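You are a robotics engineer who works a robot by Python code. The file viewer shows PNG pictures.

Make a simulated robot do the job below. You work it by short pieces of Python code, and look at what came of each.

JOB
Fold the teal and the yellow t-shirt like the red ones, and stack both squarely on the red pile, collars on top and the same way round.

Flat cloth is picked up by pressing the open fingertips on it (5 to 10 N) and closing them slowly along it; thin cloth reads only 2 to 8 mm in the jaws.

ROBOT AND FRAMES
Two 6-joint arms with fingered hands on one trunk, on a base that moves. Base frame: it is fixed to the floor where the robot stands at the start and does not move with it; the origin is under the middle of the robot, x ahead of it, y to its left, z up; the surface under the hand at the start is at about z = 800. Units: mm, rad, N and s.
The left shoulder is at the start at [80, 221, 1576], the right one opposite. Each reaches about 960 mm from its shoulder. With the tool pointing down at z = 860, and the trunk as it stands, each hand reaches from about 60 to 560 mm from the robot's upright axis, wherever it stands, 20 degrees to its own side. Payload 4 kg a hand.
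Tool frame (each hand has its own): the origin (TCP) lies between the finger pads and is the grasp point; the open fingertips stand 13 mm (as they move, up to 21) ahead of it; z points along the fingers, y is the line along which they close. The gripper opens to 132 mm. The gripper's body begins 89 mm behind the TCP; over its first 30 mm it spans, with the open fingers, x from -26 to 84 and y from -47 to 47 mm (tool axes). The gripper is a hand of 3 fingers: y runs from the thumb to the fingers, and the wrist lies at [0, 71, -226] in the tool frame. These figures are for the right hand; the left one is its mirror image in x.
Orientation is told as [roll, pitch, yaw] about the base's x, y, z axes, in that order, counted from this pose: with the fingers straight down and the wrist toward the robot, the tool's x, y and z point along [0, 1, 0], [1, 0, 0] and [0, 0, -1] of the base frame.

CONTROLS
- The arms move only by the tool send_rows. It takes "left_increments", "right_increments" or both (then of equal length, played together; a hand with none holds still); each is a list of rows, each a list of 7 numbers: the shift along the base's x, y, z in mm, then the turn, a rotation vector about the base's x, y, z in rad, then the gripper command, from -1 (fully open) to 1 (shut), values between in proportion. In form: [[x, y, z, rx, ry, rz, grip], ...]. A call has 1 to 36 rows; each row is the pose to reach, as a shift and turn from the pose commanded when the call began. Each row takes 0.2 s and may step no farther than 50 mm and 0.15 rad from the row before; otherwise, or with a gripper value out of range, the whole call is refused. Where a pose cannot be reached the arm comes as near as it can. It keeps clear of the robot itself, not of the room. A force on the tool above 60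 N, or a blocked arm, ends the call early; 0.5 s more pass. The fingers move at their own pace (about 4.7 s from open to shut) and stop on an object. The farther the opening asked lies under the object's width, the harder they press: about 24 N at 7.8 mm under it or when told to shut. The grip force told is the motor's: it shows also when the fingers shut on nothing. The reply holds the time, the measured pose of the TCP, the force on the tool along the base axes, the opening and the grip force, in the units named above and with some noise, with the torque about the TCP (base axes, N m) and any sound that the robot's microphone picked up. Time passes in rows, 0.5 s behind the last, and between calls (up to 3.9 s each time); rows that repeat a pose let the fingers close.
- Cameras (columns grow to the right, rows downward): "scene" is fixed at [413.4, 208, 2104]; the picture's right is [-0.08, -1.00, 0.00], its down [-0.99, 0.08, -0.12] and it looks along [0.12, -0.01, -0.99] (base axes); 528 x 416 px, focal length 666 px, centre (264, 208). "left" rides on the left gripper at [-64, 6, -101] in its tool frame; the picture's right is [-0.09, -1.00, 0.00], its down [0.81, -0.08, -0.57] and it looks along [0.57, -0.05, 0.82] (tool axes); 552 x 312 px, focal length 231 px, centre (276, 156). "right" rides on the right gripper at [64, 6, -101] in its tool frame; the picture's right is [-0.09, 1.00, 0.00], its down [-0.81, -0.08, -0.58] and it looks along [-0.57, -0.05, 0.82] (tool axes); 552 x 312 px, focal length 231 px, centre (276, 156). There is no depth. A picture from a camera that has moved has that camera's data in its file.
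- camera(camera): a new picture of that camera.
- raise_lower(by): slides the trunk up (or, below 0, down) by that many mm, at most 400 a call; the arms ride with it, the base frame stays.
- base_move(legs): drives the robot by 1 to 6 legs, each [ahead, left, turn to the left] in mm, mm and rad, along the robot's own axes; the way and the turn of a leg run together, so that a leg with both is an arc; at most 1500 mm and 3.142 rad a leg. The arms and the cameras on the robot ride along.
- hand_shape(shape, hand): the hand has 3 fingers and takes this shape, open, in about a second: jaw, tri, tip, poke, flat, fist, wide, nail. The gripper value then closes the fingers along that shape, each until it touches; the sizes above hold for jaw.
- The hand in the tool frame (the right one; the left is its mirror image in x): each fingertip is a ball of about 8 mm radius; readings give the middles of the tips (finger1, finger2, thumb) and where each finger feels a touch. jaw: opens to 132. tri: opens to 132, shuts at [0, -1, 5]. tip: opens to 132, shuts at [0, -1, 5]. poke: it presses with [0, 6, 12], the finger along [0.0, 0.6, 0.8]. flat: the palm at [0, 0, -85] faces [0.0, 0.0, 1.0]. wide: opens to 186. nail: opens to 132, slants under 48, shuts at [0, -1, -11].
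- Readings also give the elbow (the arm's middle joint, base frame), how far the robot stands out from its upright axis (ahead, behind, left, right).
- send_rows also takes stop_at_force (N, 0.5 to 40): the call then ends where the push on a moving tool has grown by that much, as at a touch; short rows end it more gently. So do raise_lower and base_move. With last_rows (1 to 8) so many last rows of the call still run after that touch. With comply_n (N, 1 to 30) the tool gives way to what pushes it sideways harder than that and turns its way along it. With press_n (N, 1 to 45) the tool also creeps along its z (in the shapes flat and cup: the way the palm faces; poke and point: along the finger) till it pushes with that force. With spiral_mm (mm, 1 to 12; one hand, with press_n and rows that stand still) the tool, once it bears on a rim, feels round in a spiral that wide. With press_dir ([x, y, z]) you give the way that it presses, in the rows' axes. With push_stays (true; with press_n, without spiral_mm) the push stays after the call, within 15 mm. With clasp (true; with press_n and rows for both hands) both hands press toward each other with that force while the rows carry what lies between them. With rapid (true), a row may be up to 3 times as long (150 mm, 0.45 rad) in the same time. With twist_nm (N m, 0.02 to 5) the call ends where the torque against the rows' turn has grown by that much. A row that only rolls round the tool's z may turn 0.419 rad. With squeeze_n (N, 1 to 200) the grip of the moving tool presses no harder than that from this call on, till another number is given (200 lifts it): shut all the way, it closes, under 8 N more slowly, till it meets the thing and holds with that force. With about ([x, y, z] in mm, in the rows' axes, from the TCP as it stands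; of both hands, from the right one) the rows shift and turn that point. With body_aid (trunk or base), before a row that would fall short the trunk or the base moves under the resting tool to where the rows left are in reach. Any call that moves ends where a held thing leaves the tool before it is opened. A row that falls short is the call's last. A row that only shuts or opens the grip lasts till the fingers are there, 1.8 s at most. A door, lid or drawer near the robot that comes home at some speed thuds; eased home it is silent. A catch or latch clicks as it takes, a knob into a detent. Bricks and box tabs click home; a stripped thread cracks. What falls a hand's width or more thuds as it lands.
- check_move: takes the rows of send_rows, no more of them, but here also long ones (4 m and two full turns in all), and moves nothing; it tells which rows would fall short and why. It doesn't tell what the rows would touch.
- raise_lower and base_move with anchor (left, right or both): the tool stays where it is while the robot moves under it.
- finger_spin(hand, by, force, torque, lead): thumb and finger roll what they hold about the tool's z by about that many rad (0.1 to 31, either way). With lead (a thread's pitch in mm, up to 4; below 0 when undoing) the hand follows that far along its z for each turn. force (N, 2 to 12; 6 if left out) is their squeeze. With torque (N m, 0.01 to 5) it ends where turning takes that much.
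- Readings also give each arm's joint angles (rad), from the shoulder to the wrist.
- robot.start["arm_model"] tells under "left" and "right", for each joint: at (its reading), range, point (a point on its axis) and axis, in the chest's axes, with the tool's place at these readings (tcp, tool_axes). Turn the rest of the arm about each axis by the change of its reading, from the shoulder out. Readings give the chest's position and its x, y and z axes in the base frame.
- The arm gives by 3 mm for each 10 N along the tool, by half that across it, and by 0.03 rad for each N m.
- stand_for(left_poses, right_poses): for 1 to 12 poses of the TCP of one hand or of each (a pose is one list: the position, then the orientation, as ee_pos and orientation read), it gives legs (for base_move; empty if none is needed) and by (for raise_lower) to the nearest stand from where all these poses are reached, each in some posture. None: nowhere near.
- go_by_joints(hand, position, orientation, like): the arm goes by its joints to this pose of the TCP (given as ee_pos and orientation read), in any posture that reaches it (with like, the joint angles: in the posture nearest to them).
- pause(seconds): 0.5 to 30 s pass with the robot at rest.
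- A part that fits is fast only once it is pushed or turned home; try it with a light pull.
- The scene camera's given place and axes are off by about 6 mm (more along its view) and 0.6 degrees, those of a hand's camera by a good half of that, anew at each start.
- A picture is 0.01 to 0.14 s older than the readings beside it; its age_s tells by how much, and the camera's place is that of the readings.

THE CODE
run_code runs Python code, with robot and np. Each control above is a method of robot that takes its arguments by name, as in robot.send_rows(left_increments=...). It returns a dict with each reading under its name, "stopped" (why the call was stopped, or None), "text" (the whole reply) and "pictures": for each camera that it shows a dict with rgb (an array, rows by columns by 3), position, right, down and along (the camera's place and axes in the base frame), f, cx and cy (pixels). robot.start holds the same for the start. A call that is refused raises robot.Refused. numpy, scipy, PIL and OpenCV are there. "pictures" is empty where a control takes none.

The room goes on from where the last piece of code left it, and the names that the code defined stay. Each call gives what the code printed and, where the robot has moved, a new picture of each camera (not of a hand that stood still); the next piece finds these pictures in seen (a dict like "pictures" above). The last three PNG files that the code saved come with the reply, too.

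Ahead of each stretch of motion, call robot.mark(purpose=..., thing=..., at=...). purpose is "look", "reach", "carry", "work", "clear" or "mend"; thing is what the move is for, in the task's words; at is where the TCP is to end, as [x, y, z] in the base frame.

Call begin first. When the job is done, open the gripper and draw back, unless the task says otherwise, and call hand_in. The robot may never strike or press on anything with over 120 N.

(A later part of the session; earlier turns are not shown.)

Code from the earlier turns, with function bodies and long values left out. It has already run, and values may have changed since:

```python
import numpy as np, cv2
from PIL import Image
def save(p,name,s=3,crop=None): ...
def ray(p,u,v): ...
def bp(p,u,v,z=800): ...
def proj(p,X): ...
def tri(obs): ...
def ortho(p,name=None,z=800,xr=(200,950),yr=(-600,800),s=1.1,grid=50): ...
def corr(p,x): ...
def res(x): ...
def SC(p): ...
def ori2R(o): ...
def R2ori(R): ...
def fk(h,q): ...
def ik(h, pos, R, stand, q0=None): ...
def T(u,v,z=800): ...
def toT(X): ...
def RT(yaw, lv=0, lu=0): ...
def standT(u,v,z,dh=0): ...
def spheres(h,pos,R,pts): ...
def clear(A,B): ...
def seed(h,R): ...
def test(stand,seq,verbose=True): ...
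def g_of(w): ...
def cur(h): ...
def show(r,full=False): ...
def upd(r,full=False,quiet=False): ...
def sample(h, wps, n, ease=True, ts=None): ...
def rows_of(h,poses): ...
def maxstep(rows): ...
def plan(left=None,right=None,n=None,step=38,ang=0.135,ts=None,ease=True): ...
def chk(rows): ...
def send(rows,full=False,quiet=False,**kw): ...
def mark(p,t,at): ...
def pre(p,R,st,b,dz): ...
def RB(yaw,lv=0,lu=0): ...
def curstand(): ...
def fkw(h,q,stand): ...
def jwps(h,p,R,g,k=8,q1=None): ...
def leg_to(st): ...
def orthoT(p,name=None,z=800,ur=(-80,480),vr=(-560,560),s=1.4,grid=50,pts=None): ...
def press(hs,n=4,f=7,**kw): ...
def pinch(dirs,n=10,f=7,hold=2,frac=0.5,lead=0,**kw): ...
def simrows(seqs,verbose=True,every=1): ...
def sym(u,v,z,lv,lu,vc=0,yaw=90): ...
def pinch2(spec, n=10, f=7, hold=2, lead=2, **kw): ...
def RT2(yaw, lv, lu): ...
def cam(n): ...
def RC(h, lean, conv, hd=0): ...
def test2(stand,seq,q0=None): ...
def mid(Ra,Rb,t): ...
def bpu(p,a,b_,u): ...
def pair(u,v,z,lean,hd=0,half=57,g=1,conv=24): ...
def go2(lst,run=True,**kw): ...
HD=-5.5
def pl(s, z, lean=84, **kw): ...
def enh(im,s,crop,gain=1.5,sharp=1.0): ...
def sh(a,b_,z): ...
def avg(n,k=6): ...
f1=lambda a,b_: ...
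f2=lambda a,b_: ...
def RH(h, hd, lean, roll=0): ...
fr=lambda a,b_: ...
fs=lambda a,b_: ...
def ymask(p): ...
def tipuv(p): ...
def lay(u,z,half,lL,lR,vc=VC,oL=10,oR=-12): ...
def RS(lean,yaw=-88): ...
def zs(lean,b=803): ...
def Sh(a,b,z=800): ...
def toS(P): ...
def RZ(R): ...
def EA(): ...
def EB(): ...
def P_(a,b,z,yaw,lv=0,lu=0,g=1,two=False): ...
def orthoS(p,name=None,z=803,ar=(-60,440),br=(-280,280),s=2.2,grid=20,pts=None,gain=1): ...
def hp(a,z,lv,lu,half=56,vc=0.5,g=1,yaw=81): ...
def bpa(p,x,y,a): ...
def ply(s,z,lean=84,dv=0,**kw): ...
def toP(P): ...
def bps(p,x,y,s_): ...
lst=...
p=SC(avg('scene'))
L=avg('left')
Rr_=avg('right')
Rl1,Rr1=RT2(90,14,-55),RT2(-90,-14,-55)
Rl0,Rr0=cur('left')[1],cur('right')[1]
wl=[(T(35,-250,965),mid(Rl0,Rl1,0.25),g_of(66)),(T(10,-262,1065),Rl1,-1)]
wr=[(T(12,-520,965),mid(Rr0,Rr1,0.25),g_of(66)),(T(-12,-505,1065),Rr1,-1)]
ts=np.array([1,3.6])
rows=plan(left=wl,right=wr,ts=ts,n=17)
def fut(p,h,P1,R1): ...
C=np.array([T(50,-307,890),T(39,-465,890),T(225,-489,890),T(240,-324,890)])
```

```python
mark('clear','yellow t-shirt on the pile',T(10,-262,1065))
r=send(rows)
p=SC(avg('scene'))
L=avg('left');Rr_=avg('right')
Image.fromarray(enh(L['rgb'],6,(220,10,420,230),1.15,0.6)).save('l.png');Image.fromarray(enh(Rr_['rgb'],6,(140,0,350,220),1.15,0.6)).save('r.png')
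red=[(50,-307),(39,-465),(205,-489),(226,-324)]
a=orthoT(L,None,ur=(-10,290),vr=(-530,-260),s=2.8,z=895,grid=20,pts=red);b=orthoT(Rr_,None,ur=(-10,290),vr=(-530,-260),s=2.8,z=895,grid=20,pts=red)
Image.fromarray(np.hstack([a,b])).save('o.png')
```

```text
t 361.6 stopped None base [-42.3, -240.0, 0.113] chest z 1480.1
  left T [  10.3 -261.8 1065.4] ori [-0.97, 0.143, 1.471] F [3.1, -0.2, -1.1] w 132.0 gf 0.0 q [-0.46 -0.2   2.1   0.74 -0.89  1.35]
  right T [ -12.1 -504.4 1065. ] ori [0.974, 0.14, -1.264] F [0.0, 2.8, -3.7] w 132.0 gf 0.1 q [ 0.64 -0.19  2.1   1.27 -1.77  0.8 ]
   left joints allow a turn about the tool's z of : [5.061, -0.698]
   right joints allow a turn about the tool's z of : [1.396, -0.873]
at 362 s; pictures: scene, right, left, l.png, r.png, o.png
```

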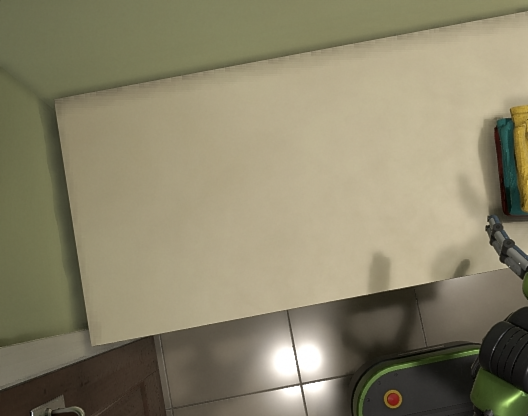

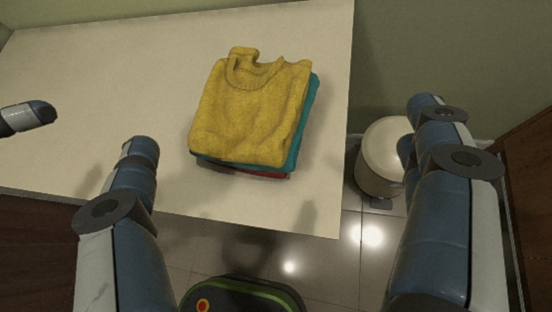

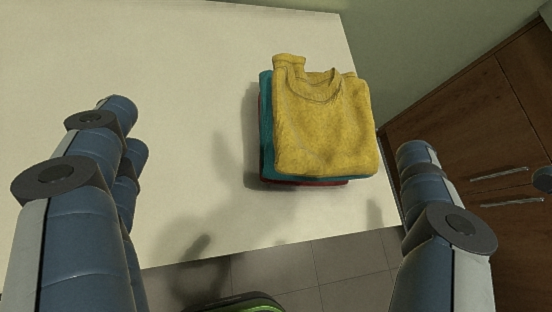

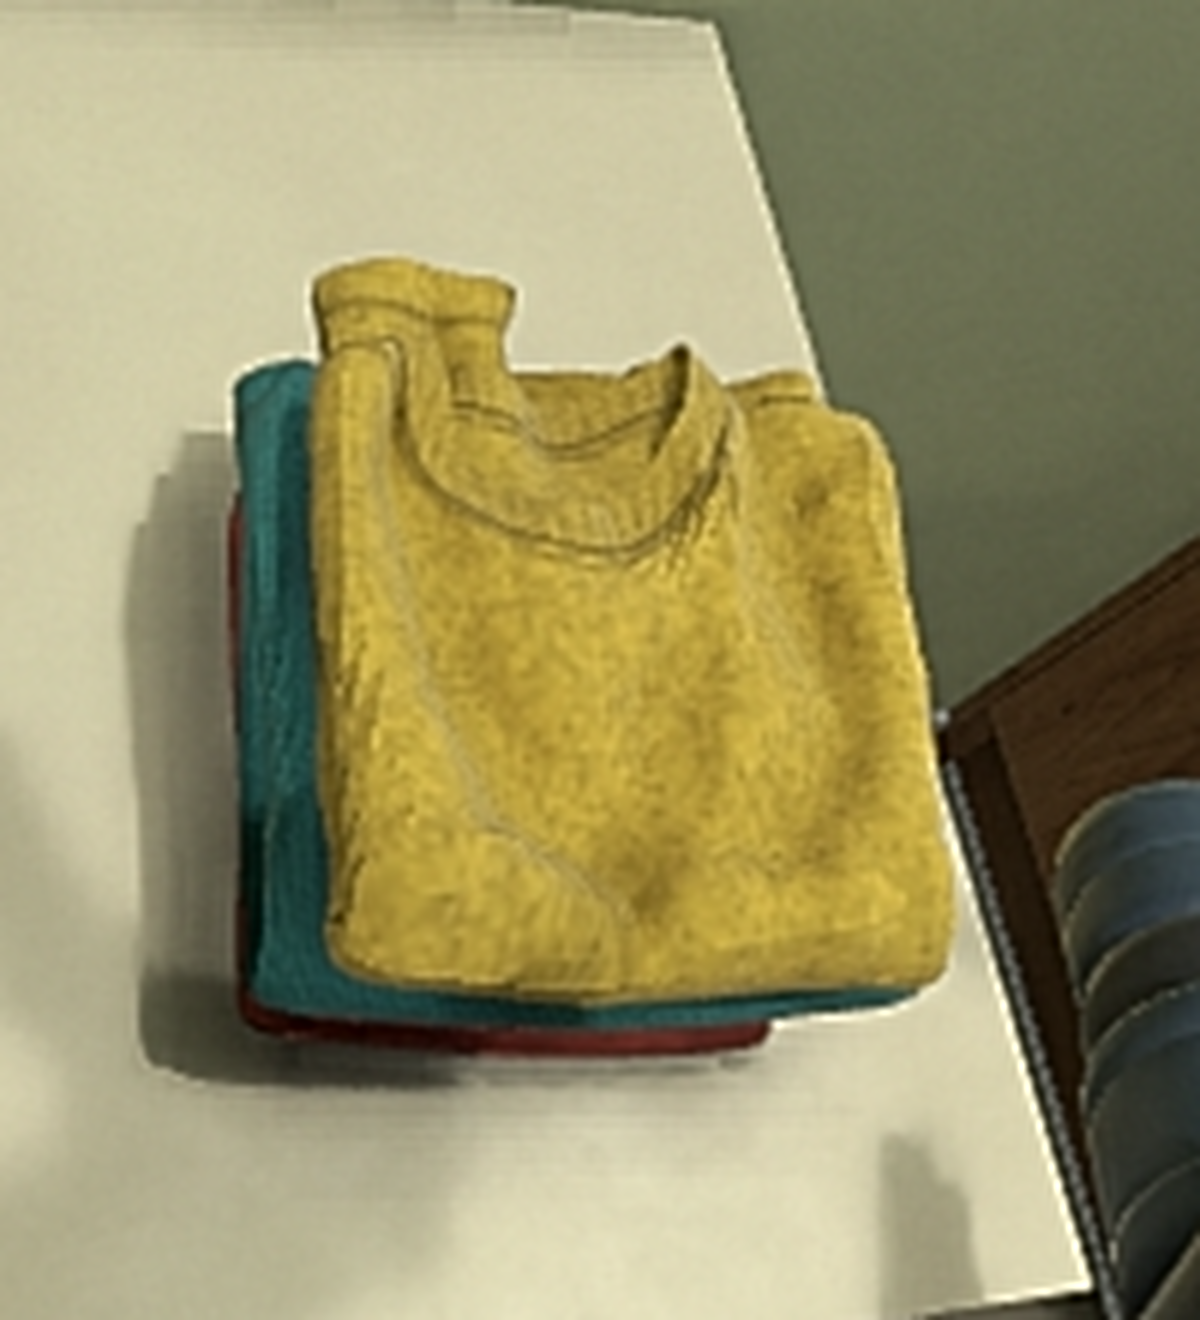

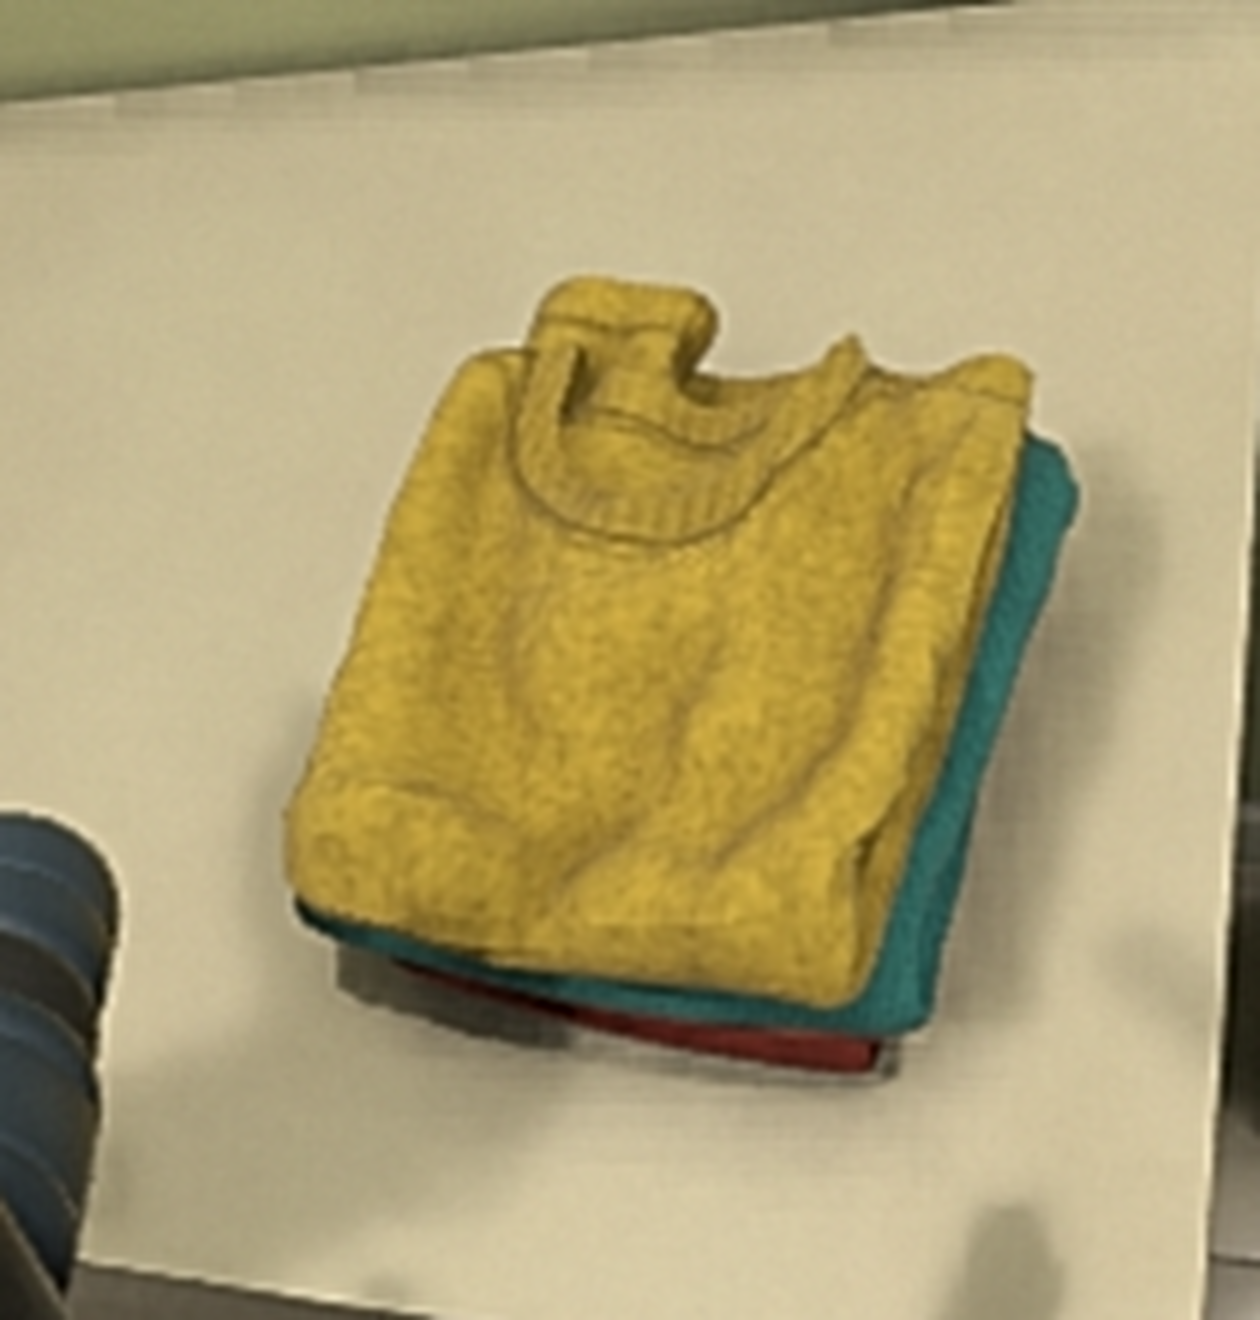

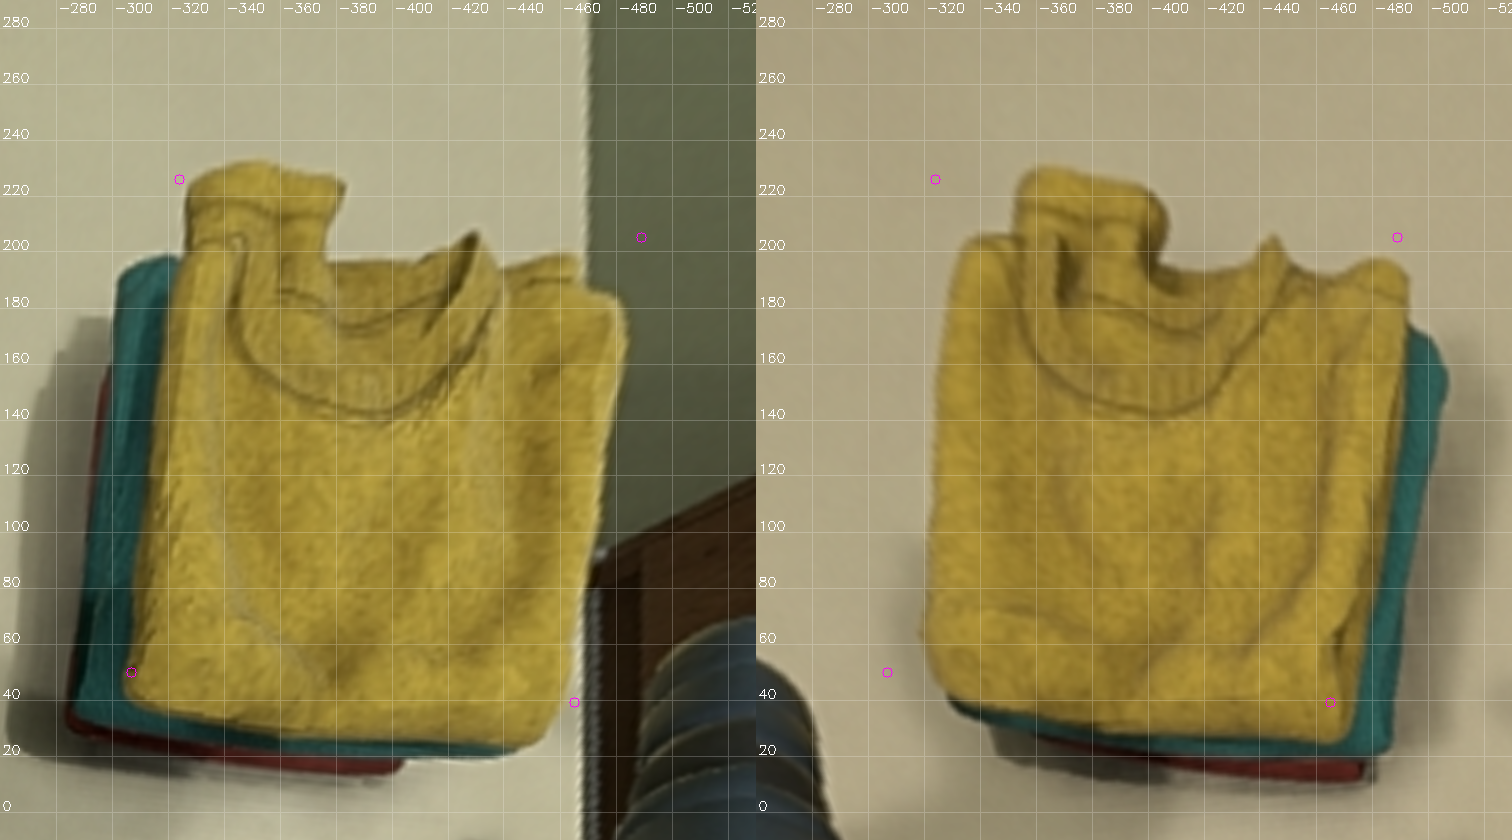

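```python
def pxl(x,y): return (L,220+x/6,10+y/6)
def pxr(x,y): return (Rr_,140+x/6,y/6)
pts={'right peak':((683,345),(852,335)),'collar front seam':((585,552),(650,541)),'left peak base':((390,345),(533,352)),'back collar seam L':((452,403),(570,408)),
'hem flap L corner':((314,292),(540,310)),'hem flap R corner':((515,287),(712,305)),'hem flap top':((400,258),(590,277)),'hem R':((805,375),(1025,365)),'L shoulder':((335,352),(470,358)),'R shoulder':((875,425),(1025,405)),
'NL':((340,965),(297,890)),'NR':((940,975),(850,998)),'fold mid':((612,990),(520,958)),'back hem mid':((600,375),(760,381))}
for k,(a,b) in pts.items():
    X,e=tri([pxl(*a),pxr(*b)]);print(k,toP(X).round(),np.abs(e).max())
# plane-sweep heights of the yellow top
best={}
zs_=np.arange(860,925,2);cost=[]
def gray(p,z):
    im=orthoT(p,None,z=z,ur=(30,240),vr=(-490,-300),s=1.2,grid=0).astype(np.float32).mean(2)
    return im-cv2.GaussianBlur(im,(0,0),5)
for z in zs_:
    a,b=gray(L,z),gray(Rr_,z);G=lambda x:cv2.GaussianBlur(x,(0,0),9)
    cost.append(G(a*b)/np.sqrt(G(a*a)*G(b*b)+1e-3))
cost=np.array(cost);Z=zs_[cost.argmax(0)];Q=cost.max(0)
for i in range(12,Z.shape[0],24): print(round(240-i/1.2),[int(Z[i,j]) if Q[i,j]>0.45 else 0 for j in range(24,Z.shape[1]-10,22)])
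```

```text
right peak [178. -34. 880.] 0.0
collar front seam [106.   5. 881.] 0.6
left peak base [162.  56. 886.] 0.3
back collar seam L [146.  40. 884.] 0.1
hem flap L corner [193.  72. 868.] 0.3
hem flap R corner [195.  14. 874.] 1.2
hem flap top [195.  50. 882.] 0.3
hem R [181. -80. 869.] 0.6
L shoulder [156.  72. 889.] 0.7
R shoulder [152. -87. 886.] 0.2
NL [ -4.  77. 873.] 1.6
NR [ -8. -77. 879.] 1.1
fold mid [-11.   9. 872.] 0.9
back hem mid [167.  -9. 875.] 0.7
230 [0, 870, 880, 890, 866, 860, 880, 880, 872]
210 [0, 0, 870, 0, 868, 868, 0, 880, 870]
190 [868, 0, 886, 880, 870, 870, 868, 0, 0]
170 [880, 906, 882, 0, 0, 0, 888, 0, 0]
150 [0, 0, 884, 884, 0, 888, 0, 0, 0]
130 [0, 0, 0, 0, 0, 888, 0, 0, 0]
110 [0, 0, 0, 0, 0, 0, 0, 0, 892]
90 [0, 0, 0, 0, 0, 0, 0, 890, 892]
70 [0, 0, 0, 0, 0, 0, 0, 0, 0]
50 [0, 0, 0, 0, 0, 0, 0, 0, 0]
at 362 s; pictures: none, as the robot has not moved
```

Request:
hand_in()

```text
Handed in.
```

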